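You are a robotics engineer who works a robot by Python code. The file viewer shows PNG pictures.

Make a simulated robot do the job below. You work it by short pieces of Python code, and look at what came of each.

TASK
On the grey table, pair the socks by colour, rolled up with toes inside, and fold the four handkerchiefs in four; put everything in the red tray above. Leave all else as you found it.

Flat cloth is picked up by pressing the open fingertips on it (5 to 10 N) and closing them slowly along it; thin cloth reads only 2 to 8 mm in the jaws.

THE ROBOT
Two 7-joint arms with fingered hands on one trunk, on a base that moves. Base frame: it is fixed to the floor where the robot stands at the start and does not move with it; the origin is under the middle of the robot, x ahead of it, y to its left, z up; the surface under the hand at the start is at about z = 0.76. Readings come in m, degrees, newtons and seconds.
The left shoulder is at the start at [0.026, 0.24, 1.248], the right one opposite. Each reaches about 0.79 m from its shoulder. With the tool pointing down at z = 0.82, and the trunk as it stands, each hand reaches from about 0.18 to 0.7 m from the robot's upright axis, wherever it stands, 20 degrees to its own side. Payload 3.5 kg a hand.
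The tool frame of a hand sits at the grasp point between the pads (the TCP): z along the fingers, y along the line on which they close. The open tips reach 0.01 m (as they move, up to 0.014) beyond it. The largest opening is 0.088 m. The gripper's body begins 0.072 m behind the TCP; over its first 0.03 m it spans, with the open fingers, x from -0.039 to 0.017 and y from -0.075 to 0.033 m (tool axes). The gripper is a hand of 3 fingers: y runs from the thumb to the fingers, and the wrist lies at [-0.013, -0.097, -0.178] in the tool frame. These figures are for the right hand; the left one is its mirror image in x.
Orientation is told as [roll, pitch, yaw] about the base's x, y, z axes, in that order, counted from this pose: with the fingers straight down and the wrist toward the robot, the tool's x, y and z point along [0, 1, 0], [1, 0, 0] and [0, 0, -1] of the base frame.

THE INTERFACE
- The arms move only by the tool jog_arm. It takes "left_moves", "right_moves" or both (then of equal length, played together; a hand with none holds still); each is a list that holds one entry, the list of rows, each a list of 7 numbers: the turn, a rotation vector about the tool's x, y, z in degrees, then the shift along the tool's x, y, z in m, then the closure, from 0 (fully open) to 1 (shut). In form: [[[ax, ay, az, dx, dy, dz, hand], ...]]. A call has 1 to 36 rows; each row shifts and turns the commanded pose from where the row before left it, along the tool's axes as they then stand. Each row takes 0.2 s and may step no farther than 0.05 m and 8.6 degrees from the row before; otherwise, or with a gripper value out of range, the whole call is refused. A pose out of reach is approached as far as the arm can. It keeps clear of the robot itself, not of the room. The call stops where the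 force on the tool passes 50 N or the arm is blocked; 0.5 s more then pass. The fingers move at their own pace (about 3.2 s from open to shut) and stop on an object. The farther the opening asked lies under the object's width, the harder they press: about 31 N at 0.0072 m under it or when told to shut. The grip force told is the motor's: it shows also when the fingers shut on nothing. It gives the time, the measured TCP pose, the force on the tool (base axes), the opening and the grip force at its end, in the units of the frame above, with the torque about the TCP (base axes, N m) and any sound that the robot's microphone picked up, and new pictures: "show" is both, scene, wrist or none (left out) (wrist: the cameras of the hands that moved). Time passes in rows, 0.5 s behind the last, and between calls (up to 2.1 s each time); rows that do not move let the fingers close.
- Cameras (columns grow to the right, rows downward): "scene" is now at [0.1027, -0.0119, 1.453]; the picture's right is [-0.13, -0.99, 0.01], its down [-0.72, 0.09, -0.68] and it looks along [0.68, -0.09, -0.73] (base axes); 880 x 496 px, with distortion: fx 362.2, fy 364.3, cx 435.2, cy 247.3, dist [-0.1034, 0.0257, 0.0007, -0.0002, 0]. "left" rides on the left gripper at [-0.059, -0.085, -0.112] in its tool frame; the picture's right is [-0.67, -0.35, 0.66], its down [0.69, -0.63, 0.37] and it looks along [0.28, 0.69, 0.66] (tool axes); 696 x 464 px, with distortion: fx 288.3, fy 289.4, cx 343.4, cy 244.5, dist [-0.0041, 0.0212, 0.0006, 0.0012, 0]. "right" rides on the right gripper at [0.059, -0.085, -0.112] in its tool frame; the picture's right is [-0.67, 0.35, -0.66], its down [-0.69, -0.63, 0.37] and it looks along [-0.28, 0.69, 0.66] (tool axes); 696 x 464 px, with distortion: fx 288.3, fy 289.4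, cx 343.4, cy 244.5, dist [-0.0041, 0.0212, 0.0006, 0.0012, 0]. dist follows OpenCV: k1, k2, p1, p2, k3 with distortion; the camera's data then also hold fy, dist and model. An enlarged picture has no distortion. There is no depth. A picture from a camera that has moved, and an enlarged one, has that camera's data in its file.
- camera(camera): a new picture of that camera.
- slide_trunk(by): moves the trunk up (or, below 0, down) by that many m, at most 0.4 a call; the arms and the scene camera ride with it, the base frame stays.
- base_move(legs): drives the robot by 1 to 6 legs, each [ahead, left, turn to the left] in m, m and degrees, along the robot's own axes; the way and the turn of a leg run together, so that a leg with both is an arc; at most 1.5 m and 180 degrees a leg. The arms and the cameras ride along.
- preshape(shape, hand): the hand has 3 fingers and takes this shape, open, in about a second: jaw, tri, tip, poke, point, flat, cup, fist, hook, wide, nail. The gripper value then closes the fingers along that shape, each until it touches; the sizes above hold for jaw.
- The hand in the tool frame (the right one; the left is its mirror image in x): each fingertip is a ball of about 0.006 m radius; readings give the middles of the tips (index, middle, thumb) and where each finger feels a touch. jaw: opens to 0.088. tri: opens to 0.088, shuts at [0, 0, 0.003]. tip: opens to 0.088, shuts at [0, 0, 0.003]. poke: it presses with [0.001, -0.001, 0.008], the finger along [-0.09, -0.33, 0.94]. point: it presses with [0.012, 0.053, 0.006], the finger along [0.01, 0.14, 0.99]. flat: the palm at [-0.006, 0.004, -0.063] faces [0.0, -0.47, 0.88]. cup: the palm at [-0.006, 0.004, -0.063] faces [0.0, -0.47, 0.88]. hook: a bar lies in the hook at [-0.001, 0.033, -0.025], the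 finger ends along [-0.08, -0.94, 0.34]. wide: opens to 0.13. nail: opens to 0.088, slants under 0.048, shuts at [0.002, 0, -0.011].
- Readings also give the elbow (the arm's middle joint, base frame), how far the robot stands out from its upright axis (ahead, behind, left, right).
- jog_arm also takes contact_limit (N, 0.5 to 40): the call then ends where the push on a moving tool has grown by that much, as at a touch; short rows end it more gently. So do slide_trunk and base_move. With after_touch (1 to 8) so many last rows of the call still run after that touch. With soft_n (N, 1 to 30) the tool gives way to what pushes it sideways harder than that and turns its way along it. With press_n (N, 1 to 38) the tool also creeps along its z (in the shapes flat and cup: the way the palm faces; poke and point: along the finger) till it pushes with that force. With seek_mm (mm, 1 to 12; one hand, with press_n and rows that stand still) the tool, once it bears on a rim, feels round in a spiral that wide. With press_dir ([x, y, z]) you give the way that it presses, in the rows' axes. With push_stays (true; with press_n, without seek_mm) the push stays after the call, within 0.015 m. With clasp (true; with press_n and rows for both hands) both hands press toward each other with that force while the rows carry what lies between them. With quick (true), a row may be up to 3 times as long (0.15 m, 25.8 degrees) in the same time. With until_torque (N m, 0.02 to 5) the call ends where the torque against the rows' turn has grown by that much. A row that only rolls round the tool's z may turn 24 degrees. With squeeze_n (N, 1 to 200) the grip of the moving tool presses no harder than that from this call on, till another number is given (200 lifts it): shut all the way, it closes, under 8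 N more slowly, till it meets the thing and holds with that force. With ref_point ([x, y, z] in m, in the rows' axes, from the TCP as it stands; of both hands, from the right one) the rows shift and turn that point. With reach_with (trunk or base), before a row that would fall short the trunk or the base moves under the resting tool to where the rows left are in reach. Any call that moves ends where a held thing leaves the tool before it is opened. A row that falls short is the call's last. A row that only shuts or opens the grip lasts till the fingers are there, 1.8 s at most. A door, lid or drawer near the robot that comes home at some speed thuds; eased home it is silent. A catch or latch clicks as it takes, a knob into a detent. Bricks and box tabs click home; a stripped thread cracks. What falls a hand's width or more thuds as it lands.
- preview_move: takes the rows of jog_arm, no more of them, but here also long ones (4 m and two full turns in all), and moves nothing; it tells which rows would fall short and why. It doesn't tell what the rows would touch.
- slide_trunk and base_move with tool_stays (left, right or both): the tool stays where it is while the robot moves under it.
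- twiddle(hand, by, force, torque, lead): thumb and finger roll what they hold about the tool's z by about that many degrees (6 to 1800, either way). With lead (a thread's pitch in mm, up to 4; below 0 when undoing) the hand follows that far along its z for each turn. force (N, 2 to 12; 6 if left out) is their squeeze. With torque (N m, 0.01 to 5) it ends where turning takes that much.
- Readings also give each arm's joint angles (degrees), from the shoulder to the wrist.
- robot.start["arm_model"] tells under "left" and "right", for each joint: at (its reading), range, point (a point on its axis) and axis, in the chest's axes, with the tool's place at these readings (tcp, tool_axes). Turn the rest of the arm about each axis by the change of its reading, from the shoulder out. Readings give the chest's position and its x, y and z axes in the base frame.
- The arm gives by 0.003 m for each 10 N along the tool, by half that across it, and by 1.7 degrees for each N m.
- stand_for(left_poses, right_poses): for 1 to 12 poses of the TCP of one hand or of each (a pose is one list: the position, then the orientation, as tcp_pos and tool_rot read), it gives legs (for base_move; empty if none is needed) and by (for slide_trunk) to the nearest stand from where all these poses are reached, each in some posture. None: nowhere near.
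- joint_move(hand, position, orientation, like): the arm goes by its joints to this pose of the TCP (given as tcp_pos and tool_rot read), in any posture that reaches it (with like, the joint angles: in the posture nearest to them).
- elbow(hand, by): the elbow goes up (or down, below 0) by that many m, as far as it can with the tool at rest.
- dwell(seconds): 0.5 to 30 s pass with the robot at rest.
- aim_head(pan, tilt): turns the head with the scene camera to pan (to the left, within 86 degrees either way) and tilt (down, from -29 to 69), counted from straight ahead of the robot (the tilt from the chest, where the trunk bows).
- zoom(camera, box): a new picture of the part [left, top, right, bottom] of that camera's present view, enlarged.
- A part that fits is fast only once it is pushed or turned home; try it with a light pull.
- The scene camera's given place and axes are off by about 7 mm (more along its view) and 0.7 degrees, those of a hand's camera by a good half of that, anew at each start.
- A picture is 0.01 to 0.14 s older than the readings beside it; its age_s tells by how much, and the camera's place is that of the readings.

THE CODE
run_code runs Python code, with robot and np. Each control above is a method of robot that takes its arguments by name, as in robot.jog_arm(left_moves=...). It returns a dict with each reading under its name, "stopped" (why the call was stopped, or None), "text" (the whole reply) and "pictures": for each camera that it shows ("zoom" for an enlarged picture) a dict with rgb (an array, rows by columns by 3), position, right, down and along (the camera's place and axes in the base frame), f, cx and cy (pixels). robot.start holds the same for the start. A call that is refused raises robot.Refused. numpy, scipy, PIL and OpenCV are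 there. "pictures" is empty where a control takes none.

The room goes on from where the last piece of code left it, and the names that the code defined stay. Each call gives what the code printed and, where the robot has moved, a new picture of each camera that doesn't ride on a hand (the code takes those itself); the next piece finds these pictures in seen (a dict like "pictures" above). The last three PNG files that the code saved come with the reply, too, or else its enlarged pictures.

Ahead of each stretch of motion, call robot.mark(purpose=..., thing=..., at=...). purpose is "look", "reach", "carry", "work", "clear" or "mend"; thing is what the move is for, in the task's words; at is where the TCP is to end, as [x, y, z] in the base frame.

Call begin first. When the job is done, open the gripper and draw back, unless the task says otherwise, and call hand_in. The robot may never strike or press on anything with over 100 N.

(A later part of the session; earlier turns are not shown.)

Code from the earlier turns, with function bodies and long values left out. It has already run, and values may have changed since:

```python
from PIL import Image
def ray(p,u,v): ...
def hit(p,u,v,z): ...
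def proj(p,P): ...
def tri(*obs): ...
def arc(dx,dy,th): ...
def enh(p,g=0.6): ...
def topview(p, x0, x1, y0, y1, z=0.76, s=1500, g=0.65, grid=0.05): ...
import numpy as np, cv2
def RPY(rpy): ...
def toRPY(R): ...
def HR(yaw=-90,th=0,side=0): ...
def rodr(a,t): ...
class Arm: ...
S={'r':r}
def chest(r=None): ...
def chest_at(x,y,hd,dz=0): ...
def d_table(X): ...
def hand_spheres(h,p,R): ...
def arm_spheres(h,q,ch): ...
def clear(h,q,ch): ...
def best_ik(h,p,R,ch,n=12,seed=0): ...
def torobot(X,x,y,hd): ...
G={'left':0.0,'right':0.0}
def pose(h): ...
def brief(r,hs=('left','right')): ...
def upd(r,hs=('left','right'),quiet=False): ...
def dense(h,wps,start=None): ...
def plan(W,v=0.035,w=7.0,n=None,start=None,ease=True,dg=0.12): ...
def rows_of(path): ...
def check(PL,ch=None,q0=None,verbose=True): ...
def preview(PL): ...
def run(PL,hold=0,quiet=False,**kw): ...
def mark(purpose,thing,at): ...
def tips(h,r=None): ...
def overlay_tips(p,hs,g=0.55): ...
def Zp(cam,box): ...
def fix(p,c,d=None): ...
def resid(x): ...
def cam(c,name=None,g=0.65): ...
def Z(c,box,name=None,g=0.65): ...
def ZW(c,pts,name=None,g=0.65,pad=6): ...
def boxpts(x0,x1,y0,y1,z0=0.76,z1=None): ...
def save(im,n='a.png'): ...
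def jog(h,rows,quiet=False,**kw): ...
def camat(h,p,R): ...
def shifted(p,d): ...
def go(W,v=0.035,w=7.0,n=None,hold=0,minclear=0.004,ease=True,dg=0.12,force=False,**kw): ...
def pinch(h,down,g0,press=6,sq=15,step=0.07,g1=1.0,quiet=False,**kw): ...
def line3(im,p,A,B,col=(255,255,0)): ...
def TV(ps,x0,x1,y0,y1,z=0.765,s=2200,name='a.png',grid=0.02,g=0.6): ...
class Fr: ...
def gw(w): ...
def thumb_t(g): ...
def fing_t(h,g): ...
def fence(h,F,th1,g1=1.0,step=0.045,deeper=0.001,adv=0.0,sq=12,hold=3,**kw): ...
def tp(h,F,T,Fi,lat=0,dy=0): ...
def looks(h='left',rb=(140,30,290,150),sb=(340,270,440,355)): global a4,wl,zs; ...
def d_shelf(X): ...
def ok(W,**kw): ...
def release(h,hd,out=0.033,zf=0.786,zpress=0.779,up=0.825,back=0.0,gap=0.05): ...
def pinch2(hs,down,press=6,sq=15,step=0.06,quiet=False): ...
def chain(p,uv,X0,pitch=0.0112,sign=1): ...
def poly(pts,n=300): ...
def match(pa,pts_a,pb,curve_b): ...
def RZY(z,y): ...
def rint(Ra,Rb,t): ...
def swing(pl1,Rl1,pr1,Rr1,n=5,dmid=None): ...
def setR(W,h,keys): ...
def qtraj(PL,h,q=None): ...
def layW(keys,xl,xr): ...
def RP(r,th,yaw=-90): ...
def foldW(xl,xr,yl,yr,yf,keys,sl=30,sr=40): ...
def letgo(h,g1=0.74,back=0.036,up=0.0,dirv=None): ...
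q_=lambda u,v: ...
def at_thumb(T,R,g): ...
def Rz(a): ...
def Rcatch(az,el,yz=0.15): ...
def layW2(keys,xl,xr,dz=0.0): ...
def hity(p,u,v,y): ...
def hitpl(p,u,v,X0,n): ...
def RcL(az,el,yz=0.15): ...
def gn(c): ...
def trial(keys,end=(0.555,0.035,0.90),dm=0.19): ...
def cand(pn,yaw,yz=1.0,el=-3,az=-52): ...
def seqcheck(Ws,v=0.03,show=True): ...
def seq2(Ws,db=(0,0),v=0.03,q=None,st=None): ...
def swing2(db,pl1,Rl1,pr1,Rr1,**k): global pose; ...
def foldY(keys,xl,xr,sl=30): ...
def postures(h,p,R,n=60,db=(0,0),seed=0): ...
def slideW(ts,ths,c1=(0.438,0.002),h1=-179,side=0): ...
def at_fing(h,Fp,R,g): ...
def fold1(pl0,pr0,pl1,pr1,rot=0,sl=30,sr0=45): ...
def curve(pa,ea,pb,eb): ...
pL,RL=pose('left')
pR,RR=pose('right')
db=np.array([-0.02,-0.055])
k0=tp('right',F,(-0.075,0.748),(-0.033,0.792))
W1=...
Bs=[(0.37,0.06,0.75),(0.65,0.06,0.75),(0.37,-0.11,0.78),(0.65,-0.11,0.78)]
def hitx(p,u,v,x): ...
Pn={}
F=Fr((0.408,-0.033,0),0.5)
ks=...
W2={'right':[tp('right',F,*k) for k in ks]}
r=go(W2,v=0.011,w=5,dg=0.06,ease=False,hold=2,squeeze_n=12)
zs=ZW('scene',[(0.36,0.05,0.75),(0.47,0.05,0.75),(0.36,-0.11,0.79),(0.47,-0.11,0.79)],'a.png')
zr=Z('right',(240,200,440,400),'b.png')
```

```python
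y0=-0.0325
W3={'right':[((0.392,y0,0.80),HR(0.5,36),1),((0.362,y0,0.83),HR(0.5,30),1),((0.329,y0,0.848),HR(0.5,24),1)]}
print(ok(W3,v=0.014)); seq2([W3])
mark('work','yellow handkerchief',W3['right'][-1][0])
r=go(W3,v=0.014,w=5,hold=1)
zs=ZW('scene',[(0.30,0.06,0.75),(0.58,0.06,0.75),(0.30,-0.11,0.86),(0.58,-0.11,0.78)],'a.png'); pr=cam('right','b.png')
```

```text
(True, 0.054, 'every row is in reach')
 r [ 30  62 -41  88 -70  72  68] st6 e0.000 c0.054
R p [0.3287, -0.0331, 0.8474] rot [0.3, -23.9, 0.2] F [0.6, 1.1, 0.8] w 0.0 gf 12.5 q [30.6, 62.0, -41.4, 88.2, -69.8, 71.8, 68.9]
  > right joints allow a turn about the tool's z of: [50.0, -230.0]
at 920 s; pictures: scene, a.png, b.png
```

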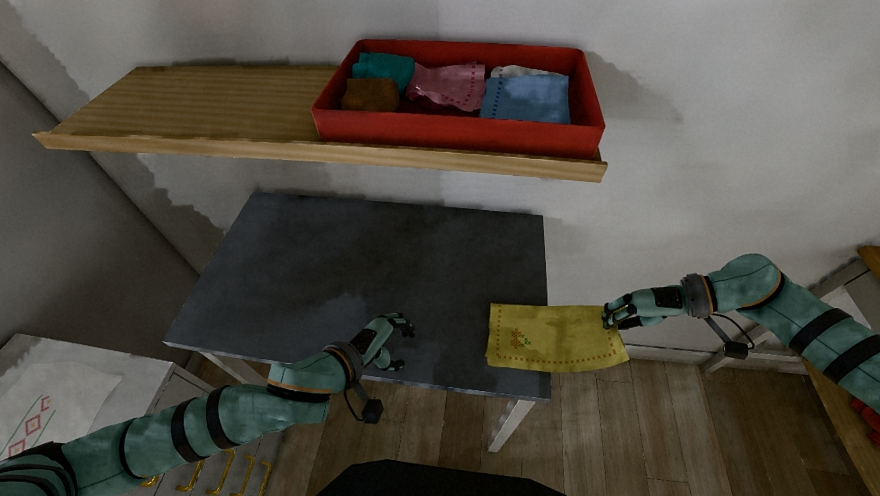

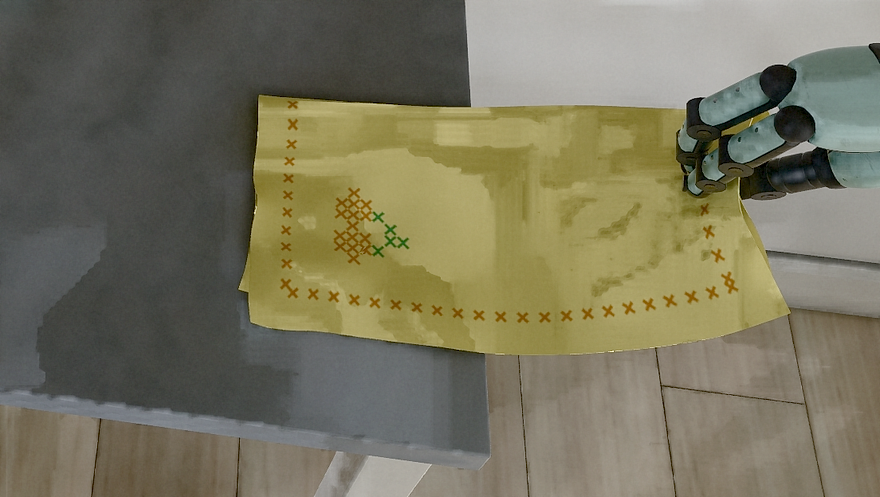

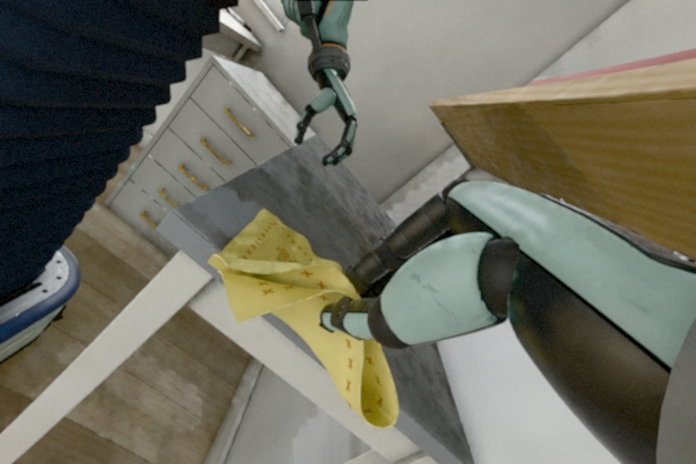

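```python
Pn={}
for k,uv in {'TL':(289,288),'TLtip':(249,322),'BLtip':(238,290),'endL':(255,205),'endLb':(259,96),'st_mid':(288,212),'front':(440,343),'back':(440,106),'frontL':(300,330),'backL':(293,97),'tableside':(487,420)}.items(): Pn[k]=hit(zs,*uv,0.766); print(k,Pn[k].round(4))
```

```text
TL [0.5015 0.0056 0.766 ]
TLtip [0.5198 0.0248 0.766 ]
BLtip [0.5258 0.0098 0.766 ]
endL [ 0.5198 -0.0354  0.766 ]
endLb [ 0.5205 -0.0983  0.766 ]
st_mid [ 0.5032 -0.0338  0.766 ]
front [0.4307 0.023  0.766 ]
back [ 0.4257 -0.1045  0.766 ]
frontL [0.4958 0.0255 0.766 ]
backL [ 0.5026 -0.1     0.766 ]
tableside [0.4111 0.0557 0.766 ]
at 920 s; pictures: none, as the robot has not moved
```

```python
xe=0.493; y1=-0.039
p,R=pose('right')
Wa={'right':[((0.3225,-0.034,0.85),HR(0.5,23),1)]}
W4={'right':[((0.355,-0.036,0.864),HR(0.5,11),1),((0.40,-0.038,0.864),HR(0.5,-3),1),((0.44,y1,0.85),HR(0.5,-17),1),((xe-0.019,y1,0.827),HR(0.5,-27),1),((xe-0.004,y1,0.803),HR(0.5,-33),1),((xe,y1,0.79),HR(0.5,-36),1)]}
print(ok(W4,v=0.016)); seq2([Wa,W4])
Wc={'right':Wa['right']+W4['right']}
mark('work','yellow handkerchief',W4['right'][-1][0])
r=go(Wa,v=0.006,w=5)
zs=ZW('scene',[(0.30,0.06,0.75),(0.58,0.06,0.75),(0.30,-0.11,0.86),(0.58,-0.11,0.78)],'a.png')
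r=go(W4,v=0.016,w=5,hold=1)
zs2=ZW('scene',[(0.36,0.06,0.75),(0.56,0.06,0.75),(0.36,-0.12,0.8),(0.56,-0.12,0.8)],'b.png'); pr=cam('right','c.png')
```

```text
(True, 0.006, 'every row is in reach')
 r [ 31  63 -42  88 -70  73  68] st0 e0.000 c0.155
 r [  72   28  -85   85 -133   84  139] st12 e0.000 c0.006
R p [0.3225, -0.0335, 0.8502] rot [-0.3, -23.2, 0.9] F [1.7, 2.0, 1.3] w 0.0 gf 11.8 q [30.9, 62.9, -41.4, 88.3, -70.0, 72.5, 68.2]
  > right joints allow a turn about the tool's z of: [50.0, -230.0]
R p [0.4933, -0.0402, 0.7893] rot [0.3, 36.1, 0.4] F [2.0, 0.8, -0.5] w 0.0 gf 12.0 q [70.2, 27.8, -82.7, 84.7, -134.7, 86.3, 138.3]
  > right joints allow a turn about the tool's z of: [30.0, -70.0]
at 925 s; pictures: scene, a.png, b.png, c.png
```

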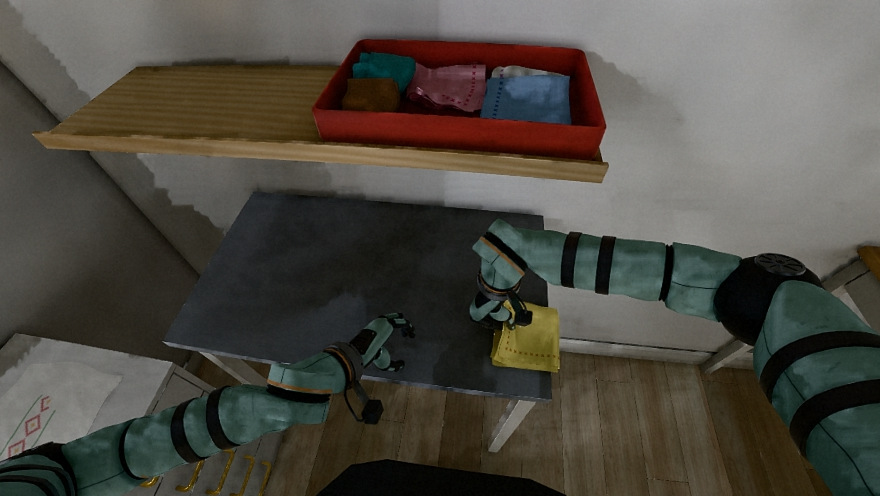

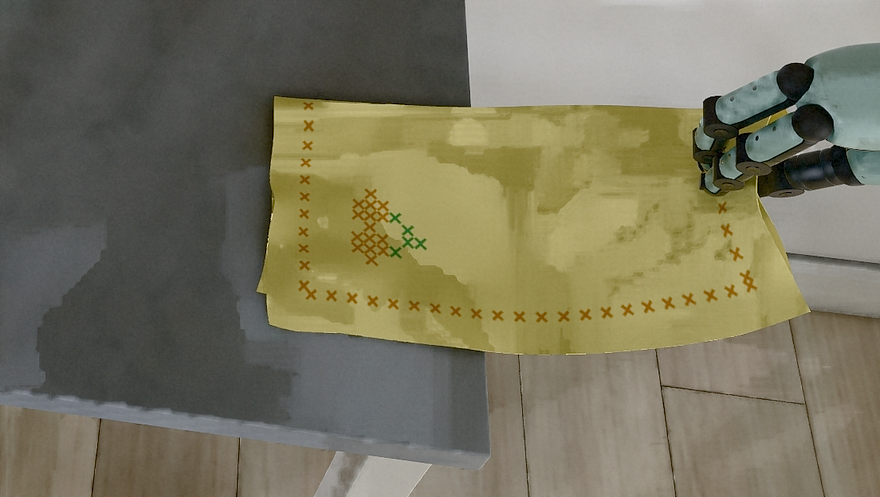

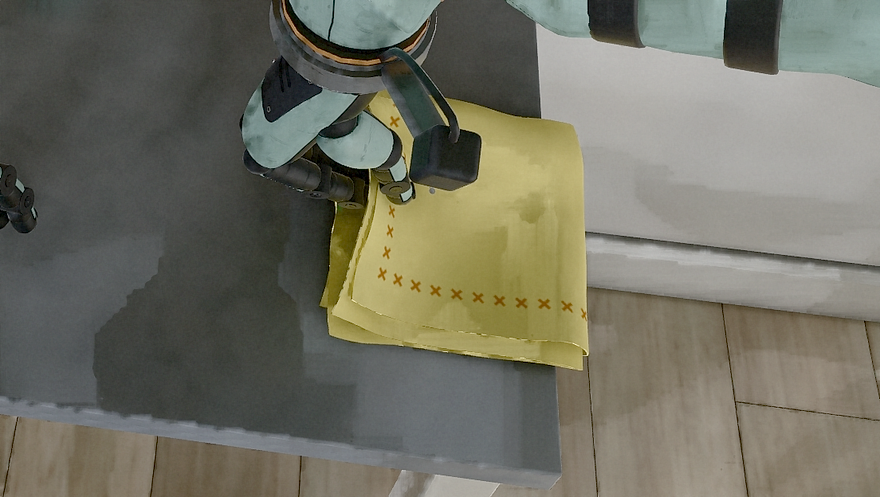

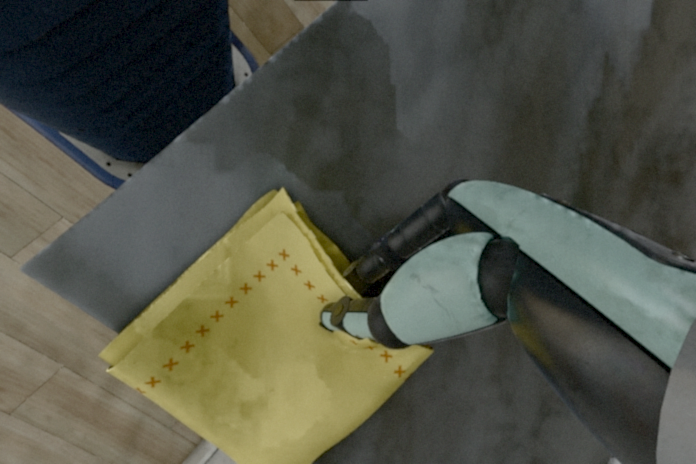

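```python
Fe=Fr((xe,-0.040,0),0.5)
ks=[((-0.022,.802),(.003,.784)),((-0.008,.8),(.018,.781)),((.012,.799),(.038,.781)),((.02,.822),(.048,.803))]
W5={'right':[tp('right',Fe,*k) for k in ks]}
print(ok(W5,v=0.012,w=5,dg=0.09))
mark('clear','yellow handkerchief',W5['right'][-1][0])
r=go(W5,v=0.012,w=5,dg=0.09,hold=1)
zs2=ZW('scene',[(0.36,0.06,0.75),(0.56,0.06,0.75),(0.36,-0.12,0.8),(0.56,-0.12,0.8)],'a.png'); pr=cam('right','b.png'); zl=ZW('left',[(0.38,0.04,0.75),(0.53,0.04,0.75),(0.38,-0.11,0.79),(0.53,-0.11,0.79)],'c.png')
```

```text
(True, 0.023, 'every row is in reach')
R p [0.5285, -0.0393, 0.8156] rot [-0.1, 33.5, 0.6] F [2.6, 1.2, -1.1] w 0.0202 gf 0.0 q [72.6, 25.3, -80.4, 85.1, -133.7, 87.7, 139.4]
  > right joints allow a turn about the tool's z of: [30.0, -70.0]
at 928 s; pictures: scene, a.png, b.png, c.png
```

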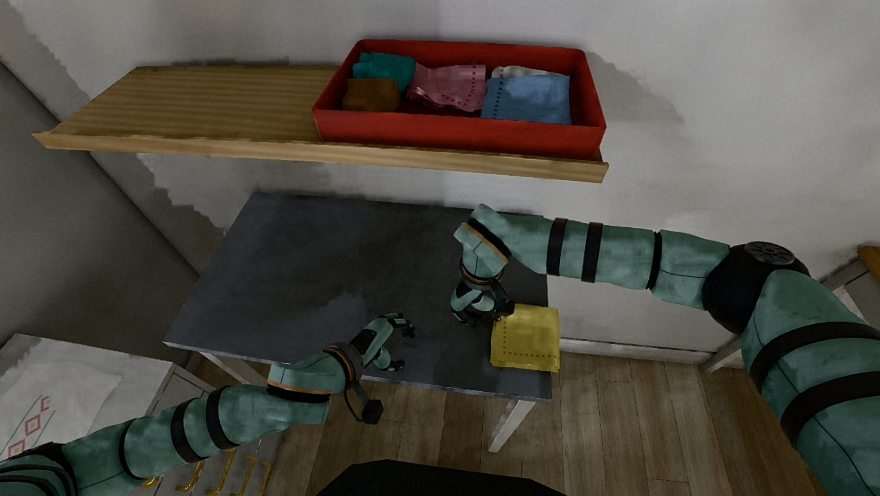

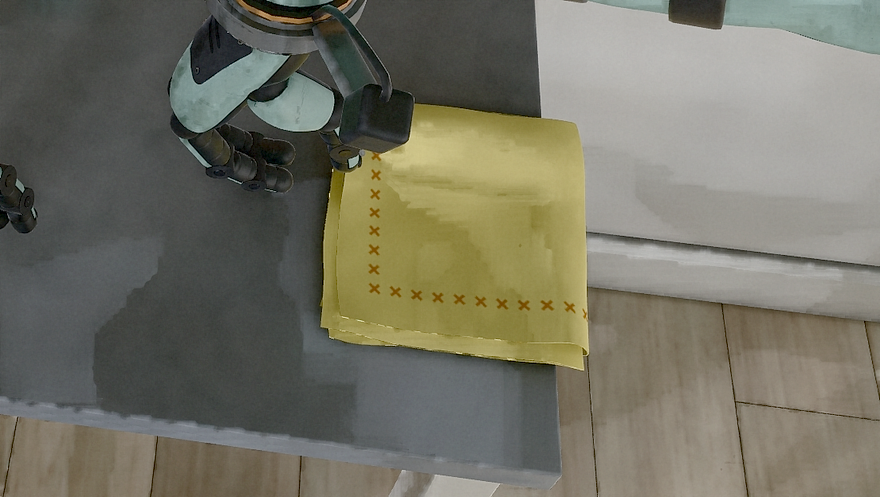

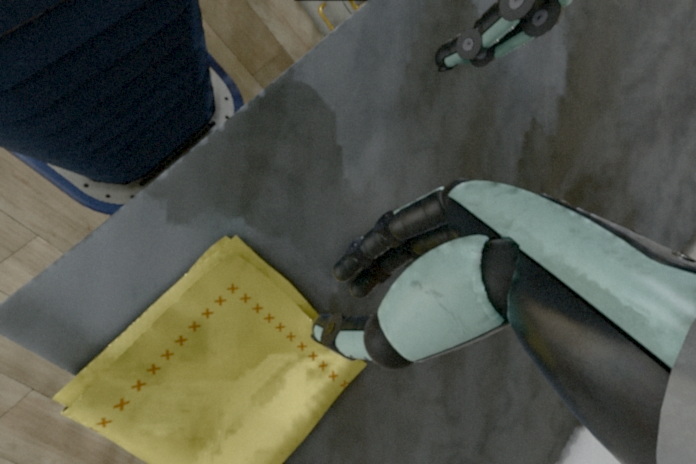

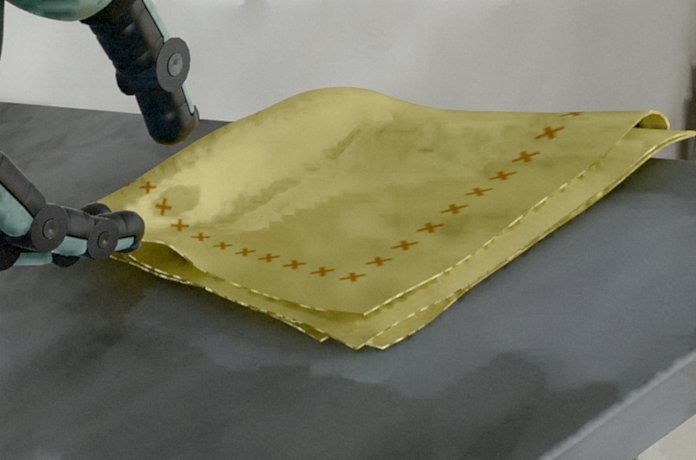

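```python
for k,uv in {'spine_mid':(586,240),'spine_front':(583,368),'spine_back':(578,123),'open_mid':(324,240),'front':(450,352),'back':(450,106)}.items(): print(k,hit(zs2,*uv,0.768).round(4))
F=Fr((0.408,-0.039,0),0.5)
W6={'right':[((0.50,-0.04,0.848),HR(0.5,-20),0.7),((0.425,-0.04,0.85),HR(0.5,8),0.6),((0.368,-0.039,0.812),HR(0.5,34),0.52),tp('right',F,(-0.066,.742),(-0.028,.782))]}
print(ok(W6,v=0.025)); seq2([W6])
mark('reach','yellow handkerchief',W6['right'][-1][0])
r=go(W6,v=0.025,w=7,hold=1)
zs=ZW('scene',[(0.34,0.06,0.75),(0.54,0.06,0.75),(0.34,-0.12,0.8),(0.54,-0.12,0.8)],'a.png'); zr=ZW('right',[(0.385,0.04,0.735),(0.385,-0.11,0.735),(0.43,0.04,0.79),(0.43,-0.11,0.79)],'b.png')
```

```text
spine_mid [ 0.3927 -0.0389  0.768 ]
spine_front [0.3986 0.0237 0.768 ]
spine_back [ 0.392  -0.1026  0.768 ]
open_mid [ 0.5168 -0.0224  0.768 ]
front [0.4578 0.0243 0.768 ]
back [ 0.456  -0.1042  0.768 ]
(True, 0.005, 'every row is in reach')
 r [ 32  39 -42  48 -64  98  29] st14 e0.000 c0.005
R p [0.3586, -0.0398, 0.7628] rot [0.2, -47.3, 0.2] F [-0.4, 1.3, 3.0] w 0.0422 gf 0.0 q [31.8, 38.6, -41.6, 47.8, -64.9, 98.7, 28.8]
  > right joints allow a turn about the tool's z of: [170.0, -360.0]
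at 931 s; pictures: scene, a.png, b.png
```

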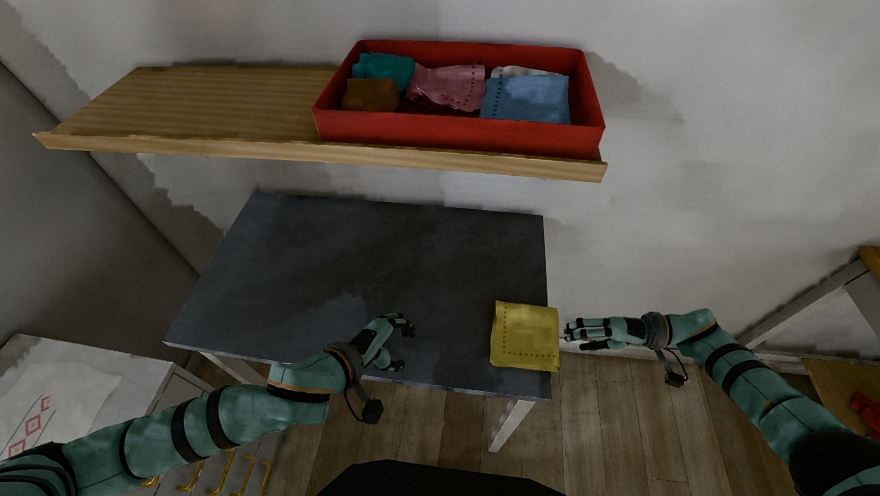

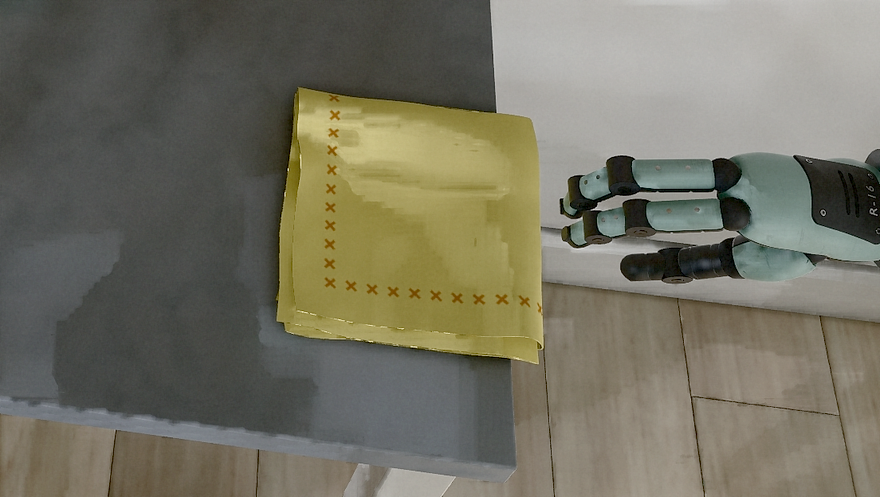

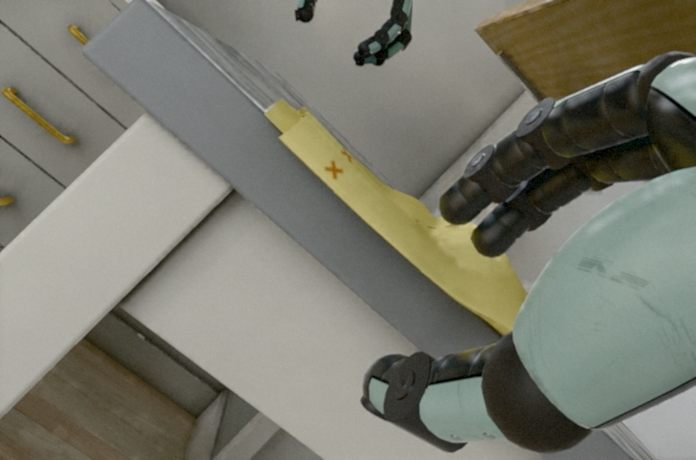

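```python
for uv in ((420,268),(400,195),(430,212),(470,226),(505,255)): print(uv,hitx(zr,*uv,0.397).round(4),hitx(zr,*uv,0.43).round(4))
ks=[((-0.034,.742),(.006,.787)),((-0.0105,.744),(.026,.786)),((-0.0098,.757),(.02,.784)),((-0.0085,.766),(.011,.782)),((-0.0065,.7695),(.005,.7755))]
W7={'right':[tp('right',F,*k) for k in ks]}
print(ok(W7,v=0.011,w=5,dg=0.06,ease=False),[round(w[2],2) for w in W7['right']])
```

```text
(420, 268) [ 0.397  -0.0474  0.7588] [ 0.43   -0.0597  0.7559]
(400, 195) [ 0.397  -0.0252  0.7714] [ 0.43   -0.0333  0.7708]
(430, 212) [ 0.397  -0.0363  0.7743] [ 0.43   -0.0465  0.7742]
(470, 226) [ 0.397  -0.0497  0.7803] [ 0.43   -0.0624  0.7814]
(505, 255) [ 0.397  -0.0662  0.7818] [ 0.43   -0.082   0.7831]
(True, 0.042, 'every row is in reach') [0.45, 0.5, 0.68, 0.85, 0.99]
at 931 s; pictures: scene
```

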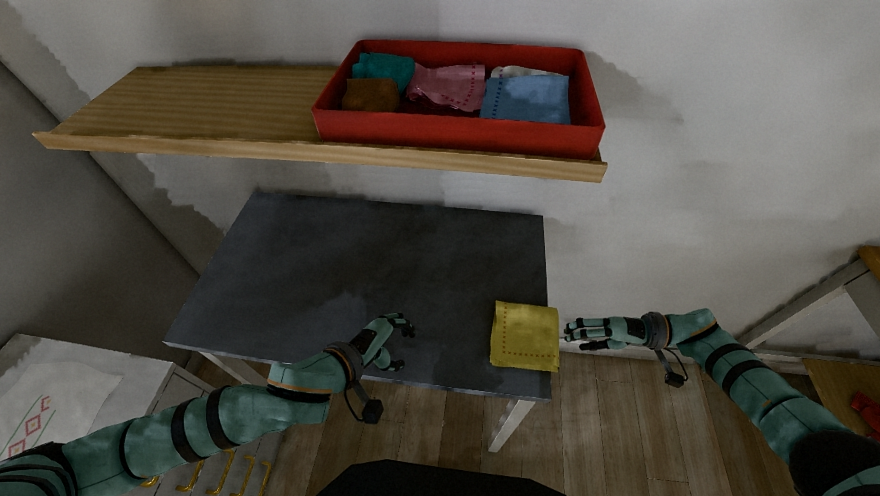

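```python
mark('reach','yellow handkerchief',W7['right'][-1][0])
r=go(W7,v=0.011,w=5,dg=0.06,ease=False,hold=2,squeeze_n=12)
print(r['right_fingertips'])
zs=ZW('scene',[(0.34,0.06,0.75),(0.54,0.06,0.75),(0.34,-0.12,0.8),(0.54,-0.12,0.8)],'a.png'); zr=Z('right',(240,200,440,400),'b.png')
zt=ZW('scene',[(0.42,-0.128,1.142),(0.79,-0.128,1.142),(0.42,-0.353,1.142),(0.79,-0.353,1.142)],'c.png')
```

```text
R p [0.4061, -0.0385, 0.7741] rot [-0.4, -38.2, 0.7] F [1.0, 1.6, 2.1] w 0.0 gf 12.3 q [29.3, 41.5, -41.4, 68.2, -67.2, 77.1, 50.2]
  > right joints allow a turn about the tool's z of: [60.0, -220.0]
[[0.0054, 0.0039, 0.0036], [-0.0102, 0.0029, 0.0044], [0.0004, -0.0087, 0.0043]]
at 935 s; pictures: scene, a.png, b.png, c.png
```

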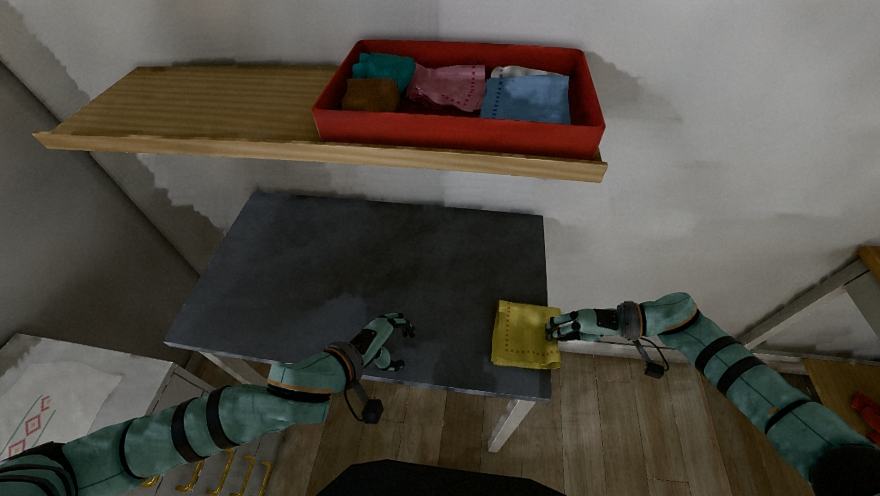

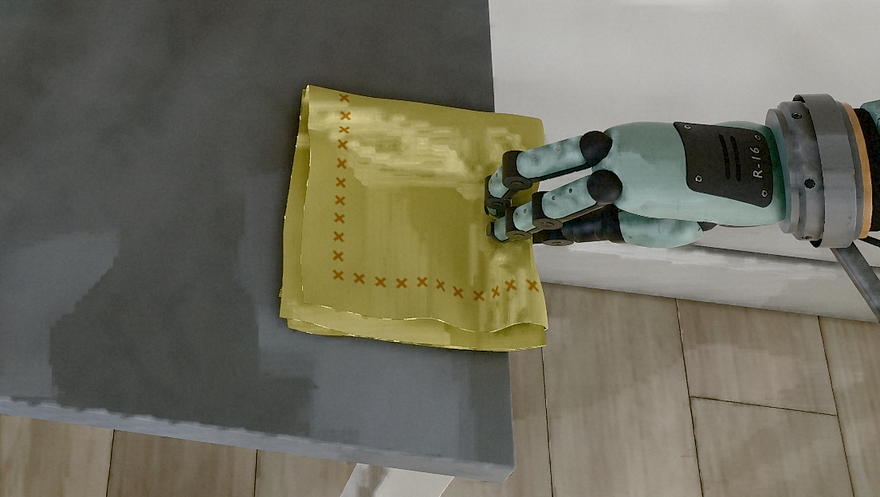

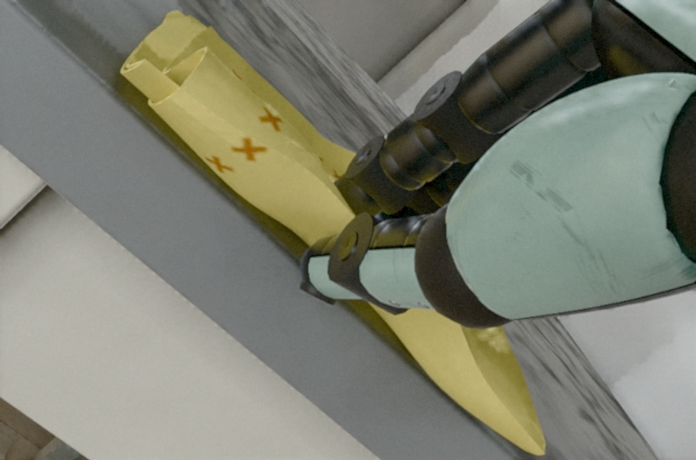

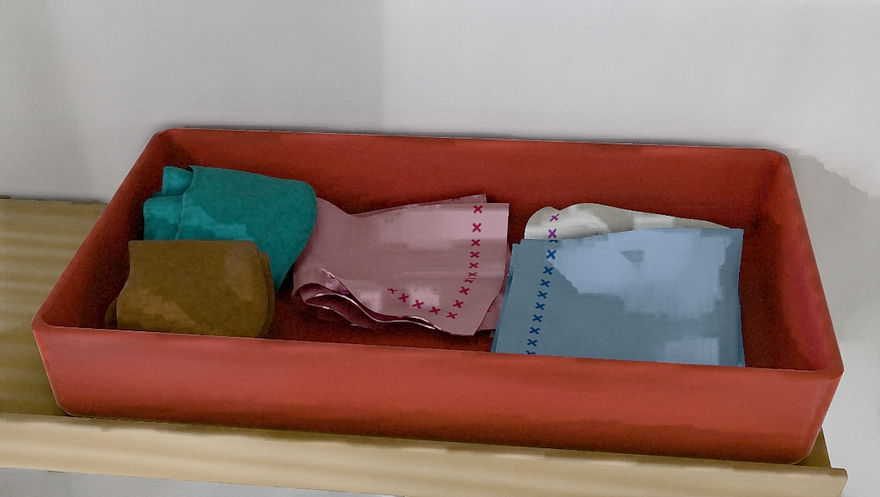

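```python
print('brown right',hit(zt,274,290,1.125).round(3),hit(zt,268,335,1.11).round(3),'blue left',hit(zt,495,350,1.105).round(3),hit(zt,512,245,1.115).round(3),'pink near',hit(zt,380,325,1.10).round(3),'blue far',hit(zt,700,229,1.118).round(3))
Wl={'right':[((0.415,-0.039,0.81),HR(-1,32),1),((0.45,-0.035,0.885),HR(-20,16),1),((0.49,-0.025,0.97),HR(-42,4),1),((0.51,-0.03,1.07),HR(-62,0),1),((0.51,-0.05,1.185),HR(-82,4),1)]}
print(ok(Wl,v=0.022,w=5))
st={h:(pose(h)[0],pose(h)[1],G[h]) for h in ('left','right')}; q={h:np.array(S['r'][h+'_joint angles'],float) for h in st}
seq2([{'right':[w]} for w in Wl['right']],st=st,q=q)
db=np.array([0.11,0]); xt=0.62
Wi={'right':[((xt,-0.105,1.19),HR(-90,4),1),((xt,-0.16,1.183),HR(-90,0),1),((xt,-0.21,1.165),HR(-90,-6),1),((xt,-0.243,1.147),HR(-90,-11),1),((xt,-0.256,1.137),HR(-90,-15),1)]}
st2={h:(v[0]+np.r_[db,0],v[1],v[2]) for h,v in st.items()}
seq2([{'right':[w]} for w in Wi['right']],db=db,st=st2,q=q)
```

```text
brown right [ 0.69  -0.205  1.125] [ 0.691 -0.187  1.11 ] blue left [ 0.573 -0.194  1.105] [ 0.57  -0.285  1.115] pink near [ 0.636 -0.22   1.1  ] blue far [ 0.465 -0.309  1.118]
(True, 0.03, 'every row is in reach')
 r [ 30  47 -42  82 -71  66  68] st6 e0.000 c0.054
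 r [  40   60  -52  114 -109   40  146] st19 e0.000 c0.073
 r [  41   39  -33  128 -162   99  170] st18 e0.001 c0.055
 r [  61   36  -27  120 -162  126  170] st8 e0.049 c0.030
 r [  89   41  -33  104 -162  144  170] st6 e0.083 c0.035
 r [  96   38  -42   86 -162  140  170] st7 e0.089 c0.107
 r [  98   32  -44   70 -162  132  170] st6 e0.089 c0.100
 r [ 100   25  -44   51 -162  123  170] st7 e0.069 c0.089
 r [ 103   17  -43   33 -162  115  170] st7 e0.045 c0.059
 r [ 105   14  -41   23 -162  111  170] st3 e0.024 c0.050
at 935 s; pictures: scene
```

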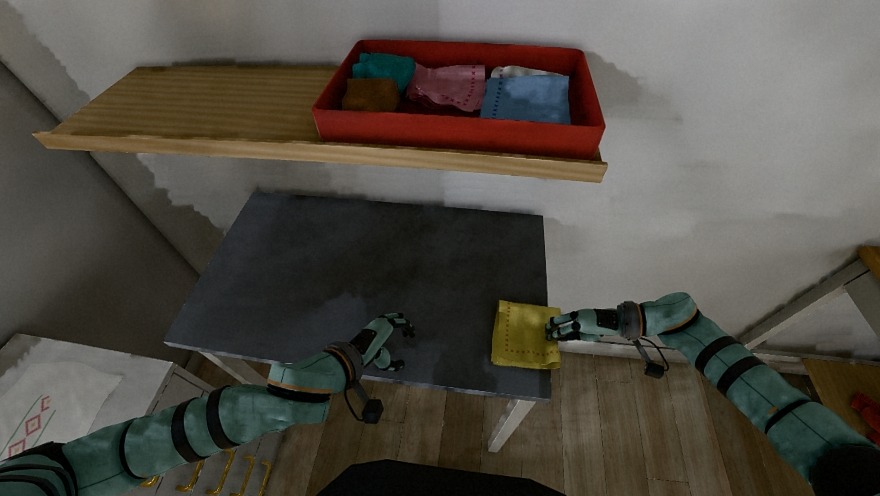

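```python
print(postures('right',(0.51,-0.05,1.185),HR(-82,4),n=40))
Wall={'right':Wl['right']+[((0.51,)+tuple(w[0][1:]),w[1],1) for w in Wi['right']]}
print(ok(Wall,v=0.03,w=7))
for path in ([((0.415,-0.039,0.81),HR(-3,34),1),((0.435,-0.035,0.87),HR(-25,28),1),((0.46,-0.025,0.94),HR(-48,20),1),((0.49,-0.03,1.05),HR(-70,10),1),((0.51,-0.05,1.185),HR(-85,4),1)],
             [((0.415,-0.039,0.81),HR(-5,32),1),((0.435,-0.035,0.87),HR(-32,20),1),((0.46,-0.025,0.94),HR(-58,10),1),((0.49,-0.03,1.05),HR(-76,4),1),((0.51,-0.05,1.185),HR(-85,4),1)],
             [((0.412,-0.039,0.81),HR(-5,32),1),((0.42,-0.035,0.87),HR(-32,22),1),((0.44,-0.025,0.93),HR(-58,16),1),((0.48,-0.03,1.04),HR(-78,8),1),((0.51,-0.05,1.185),HR(-86,4),1)],
             [((0.412,-0.039,0.81),HR(-5,32),1),((0.42,-0.035,0.87),RP(8,20,-32),1),((0.44,-0.025,0.93),RP(12,12,-60),1),((0.48,-0.03,1.04),RP(5,6,-80),1),((0.51,-0.05,1.185),HR(-86,4),1)]):
    print(ok({'right':path},v=0.022,w=5))
    st={h:(pose(h)[0],pose(h)[1],G[h]) for h in ('left','right')}; q={h:np.array(S['r'][h+'_joint angles'],float) for h in st}
    seq2([{'right':[w]} for w in path],st=st,q=q,v=0.015)
```

```text
[[  85.      36.     -34.     119.     129.    -162.     142.       1.193]
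 [  87.      39.     -38.     119.     122.    -150.     134.       1.21 ]
 [  97.      48.     -51.     120.     114.    -127.     123.       1.266]
 [  99.      50.     -54.     120.     113.    -122.     122.       1.28 ]
 [ 120.      58.     -80.     120.     109.     -94.     113.       1.366]
 [ 168.      42.    -139.     119.     115.     -36.      91.       1.504]
 [  97.      49.     -51.     120.    -155.     126.    -146.       1.268]
 [ 115.      57.     -74.     120.    -132.     100.    -127.       1.347]
 [ 143.      57.    -107.     120.    -111.      70.    -113.       1.437]
 [ 168.      41.    -139.     119.     -83.      36.    -108.       1.504]]
(True, 0.03, 'every row is in reach')
(True, 0.032, 'every row is in reach')
 r [ 28  47 -40  82 -69  65  67] st7 e0.000 c0.054
 r [ 27  60 -45 112 -91  26 129] st14 e0.000 c0.071
 r [  18   38  -23  133 -162   73  170] st21 e0.007 c0.083
 r [  45   37  -17  129 -162  114  170] st5 e0.076 c0.030
 r [  91   41  -35  102 -162  145  170] st5 e0.091 c0.030
(True, 0.019, 'every row is in reach')
 r [ 27  48 -40  85 -71  61  72] st8 e0.000 c0.054
 r [  29   60  -46  118 -127   33  166] st26 e0.000 c0.072
 r [  24   38  -22  130 -162   88  170] st15 e0.036 c0.069
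 r [  52   38  -20  123 -162  123  170] st4 e0.088 c0.019
 r [  91   41  -35  102 -162  145  170] st4 e0.093 c0.020
(True, 0.023, 'every row is in reach')
 r [ 27  48 -40  85 -70  62  71] st8 e0.000 c0.054
 r [  27   62  -46  117 -119   28  160] st23 e0.000 c0.074
 r [  15   38  -19  132 -162   77  170] st16 e0.028 c0.084
 r [  43   38  -15  127 -162  116  170] st5 e0.095 c0.022
 r [  92   41  -36  101 -162  146  170] st5 e0.099 c0.022
(True, 0.021, 'every row is in reach')
 r [ 27  48 -40  85 -70  62  71] st8 e0.000 c0.054
 r [ 32  63 -49 112 -98  31 146] st18 e0.000 c0.074
 r [  16   32  -15  130 -162   86  170] st18 e0.007 c0.081
 r [  41   35  -12  126 -162  117  170] st4 e0.092 c0.020
 r [  92   41  -36  101 -162  146  170] st5 e0.099 c0.019
at 935 s; pictures: scene
```

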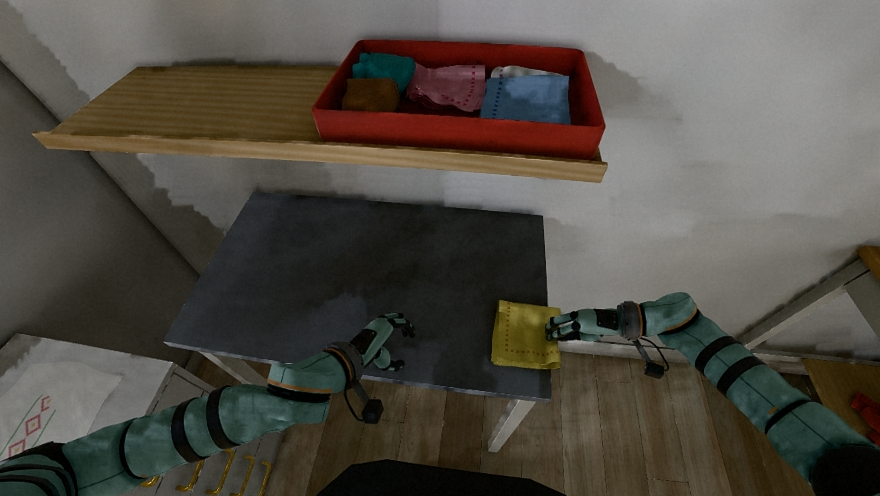

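```python
mark('carry','yellow handkerchief',(0.62,-0.256,1.137))
r=go(Wl,v=0.022,w=5,hold=1); print(r['stopped'])
zs=ZW('scene',[(0.40,-0.05,1.04),(0.62,-0.05,1.04),(0.40,-0.05,1.22),(0.62,-0.05,1.22)],'a.png'); pr=cam('right','b.png')
st={h:(pose(h)[0]+np.r_[db,0],pose(h)[1],G[h]) for h in ('left','right')}
seq2([{'right':[w]} for w in Wi['right']],db=db,st=st)
```

```text
R p [0.5116, -0.0517, 1.1845] rot [-0.2, -3.9, -81.6] F [0.8, 1.9, -0.1] w 0.0 gf 12.1 q [134.4, 58.1, -96.5, 119.9, 108.1, -79.3, 108.0]
  > right joints allow a turn about the tool's z of: [80.0, -120.0]
None
 r [133  53 -99 108 109 -81 108] st5 e0.000 c0.090
 r [127  48 -98  92 112 -80  96] st6 e0.000 c0.075
 r [121  40 -96  72 119 -82  82] st7 e0.000 c0.067
 r [116  32 -94  54 125 -86  71] st7 e0.000 c0.067
 r [114  25 -92  39 129 -91  64] st6 e0.000 c0.058
at 942 s; pictures: scene, a.png, b.png
```

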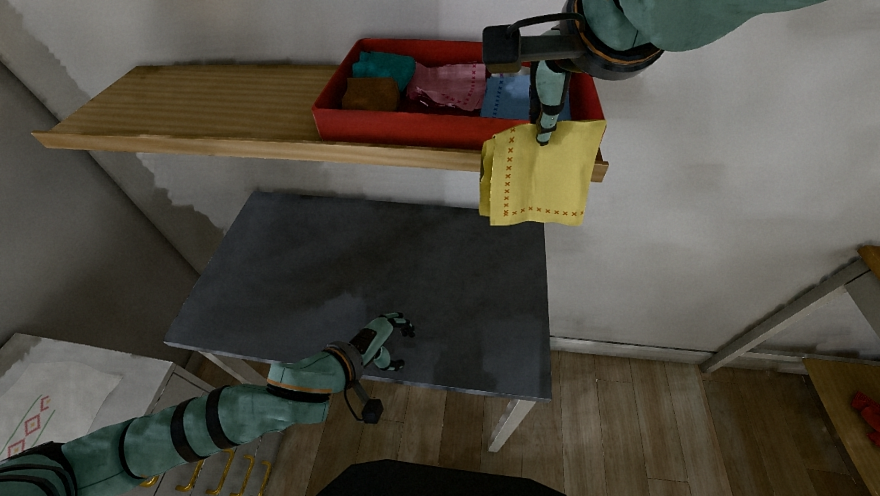

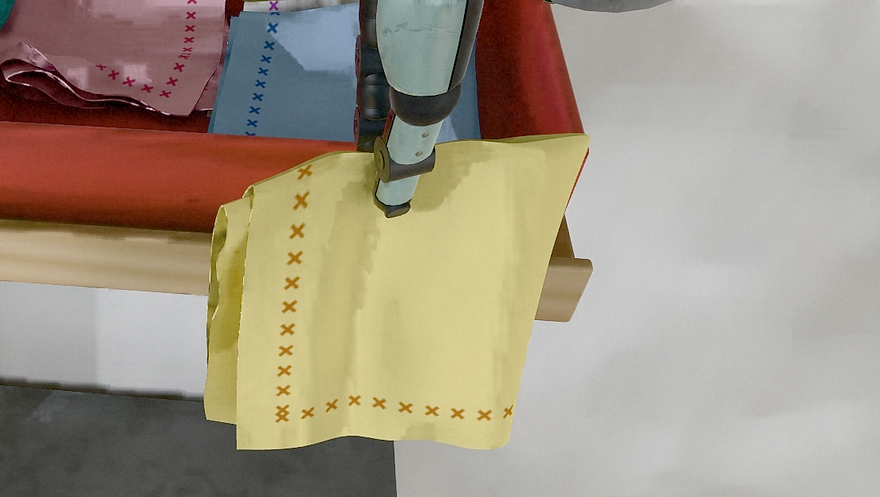

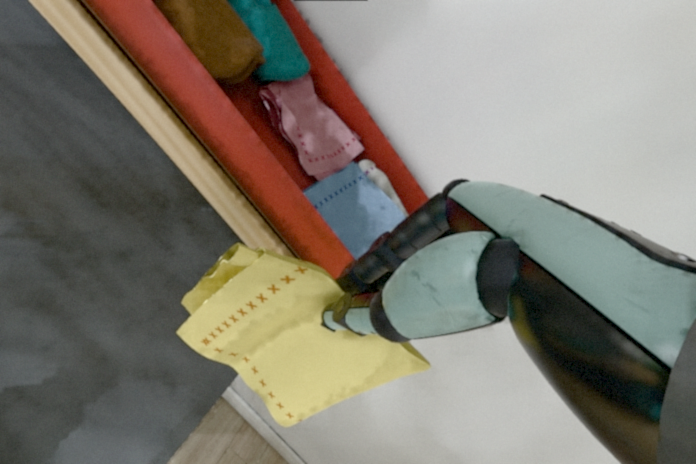

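```python
mark('carry','yellow handkerchief',(0.62,-0.256,1.137))
r=upd(robot.base_move(legs=[[0,0.11,0]])); print(r['stopped'])
zr=ZW('right',[(0.55,-0.15,1.1),(0.71,-0.15,1.1),(0.55,-0.35,1.13),(0.71,-0.35,1.13)],'a.png')
Image.fromarray(enh(Z('scene',(330,40,620,240)),0.65)).save('b.png')
xt=0.622
Wi={'right':[((xt,-0.105,1.19),HR(-90,4),1),((xt,-0.16,1.183),HR(-90,0),1),((xt,-0.21,1.165),HR(-90,-6),1),((xt,-0.243,1.147),HR(-90,-11),1),((xt,-0.256,1.137),HR(-90,-15),1)]}
print(ok(Wi,v=0.016,w=5))
```

```text
L p [0.77, 0.0331, 0.82] rot [-22.2, -14.4, -96.5] F [0.5, 1.0, -2.7] w 0.0362 gf 0.0 q [8.7, 46.5, -48.2, 129.9, 9.1, -57.2, 88.7]
R p [0.6215, -0.0512, 1.1849] rot [-0.2, -3.8, -81.9] F [1.6, 1.4, -0.9] w 0.0 gf 11.7 q [134.6, 57.9, -96.6, 119.8, 108.3, -79.4, 108.4]
None
(True, 0.058, 'every row is in reach')
at 944 s; pictures: scene, a.png, b.png
```

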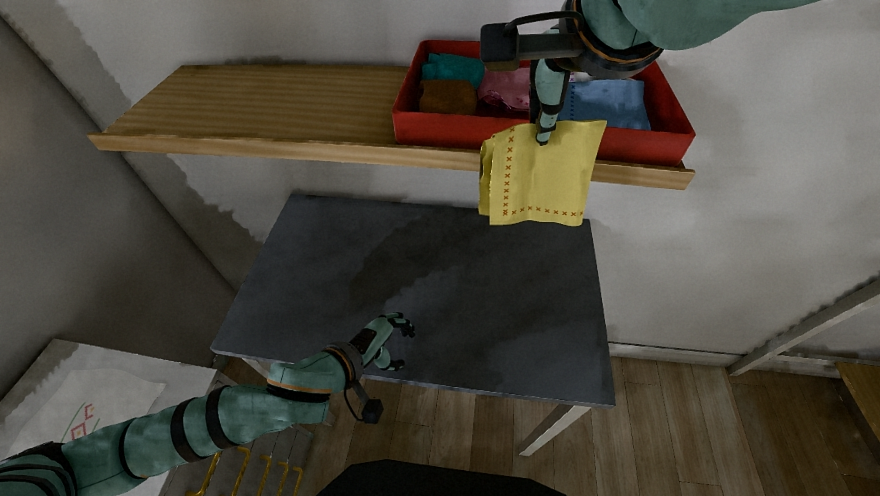

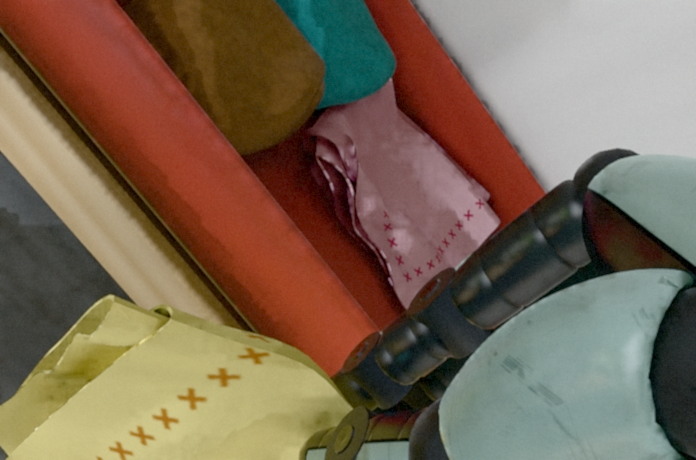

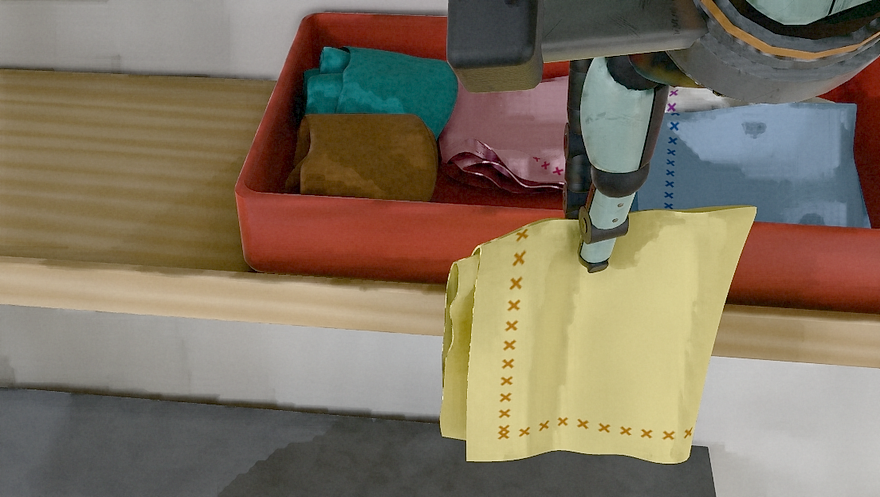

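```python
print(tri((zr,408,277),(zt,452,316)),tri((zr,480,204),(zt,478,209)),tri((zr,388,226),(zt,404,298)),tri((zr,352,150),(zt,330,272)))
mark('carry','yellow handkerchief',Wi['right'][-1][0])
Wi['right'][-1]=((xt,-0.256,1.139),HR(-90,-15),1)
r=go(Wi,v=0.016,w=5,hold=1)
Bt=[(0.52,-0.128,1.142),(0.75,-0.128,1.142),(0.52,-0.353,1.142),(0.75,-0.353,1.142),(0.52,-0.128,1.1)]
zs=ZW('scene',Bt,'a.png'); pr=cam('right','b.png')
```

```text
(array([ 0.5972, -0.2195,  1.1093]), [0.0014, 0.0014]) (array([ 0.5912, -0.3073,  1.1242]), [0.0001, 0.0001]) (array([ 0.6235, -0.2238,  1.1156]), [0.0014, 0.0014]) (array([ 0.6627, -0.222 ,  1.1276]), [0.0006, 0.0006])
R p [0.6214, -0.2555, 1.1397] rot [0.0, 14.9, -90.0] F [1.4, 1.7, 0.3] w 0.0 gf 11.9 q [113.8, 25.2, -90.9, 39.4, 128.7, -92.4, 65.5]
  > right joints allow a turn about the tool's z of: [20.0, -40.0]
at 948 s; pictures: scene, a.png, b.png
```

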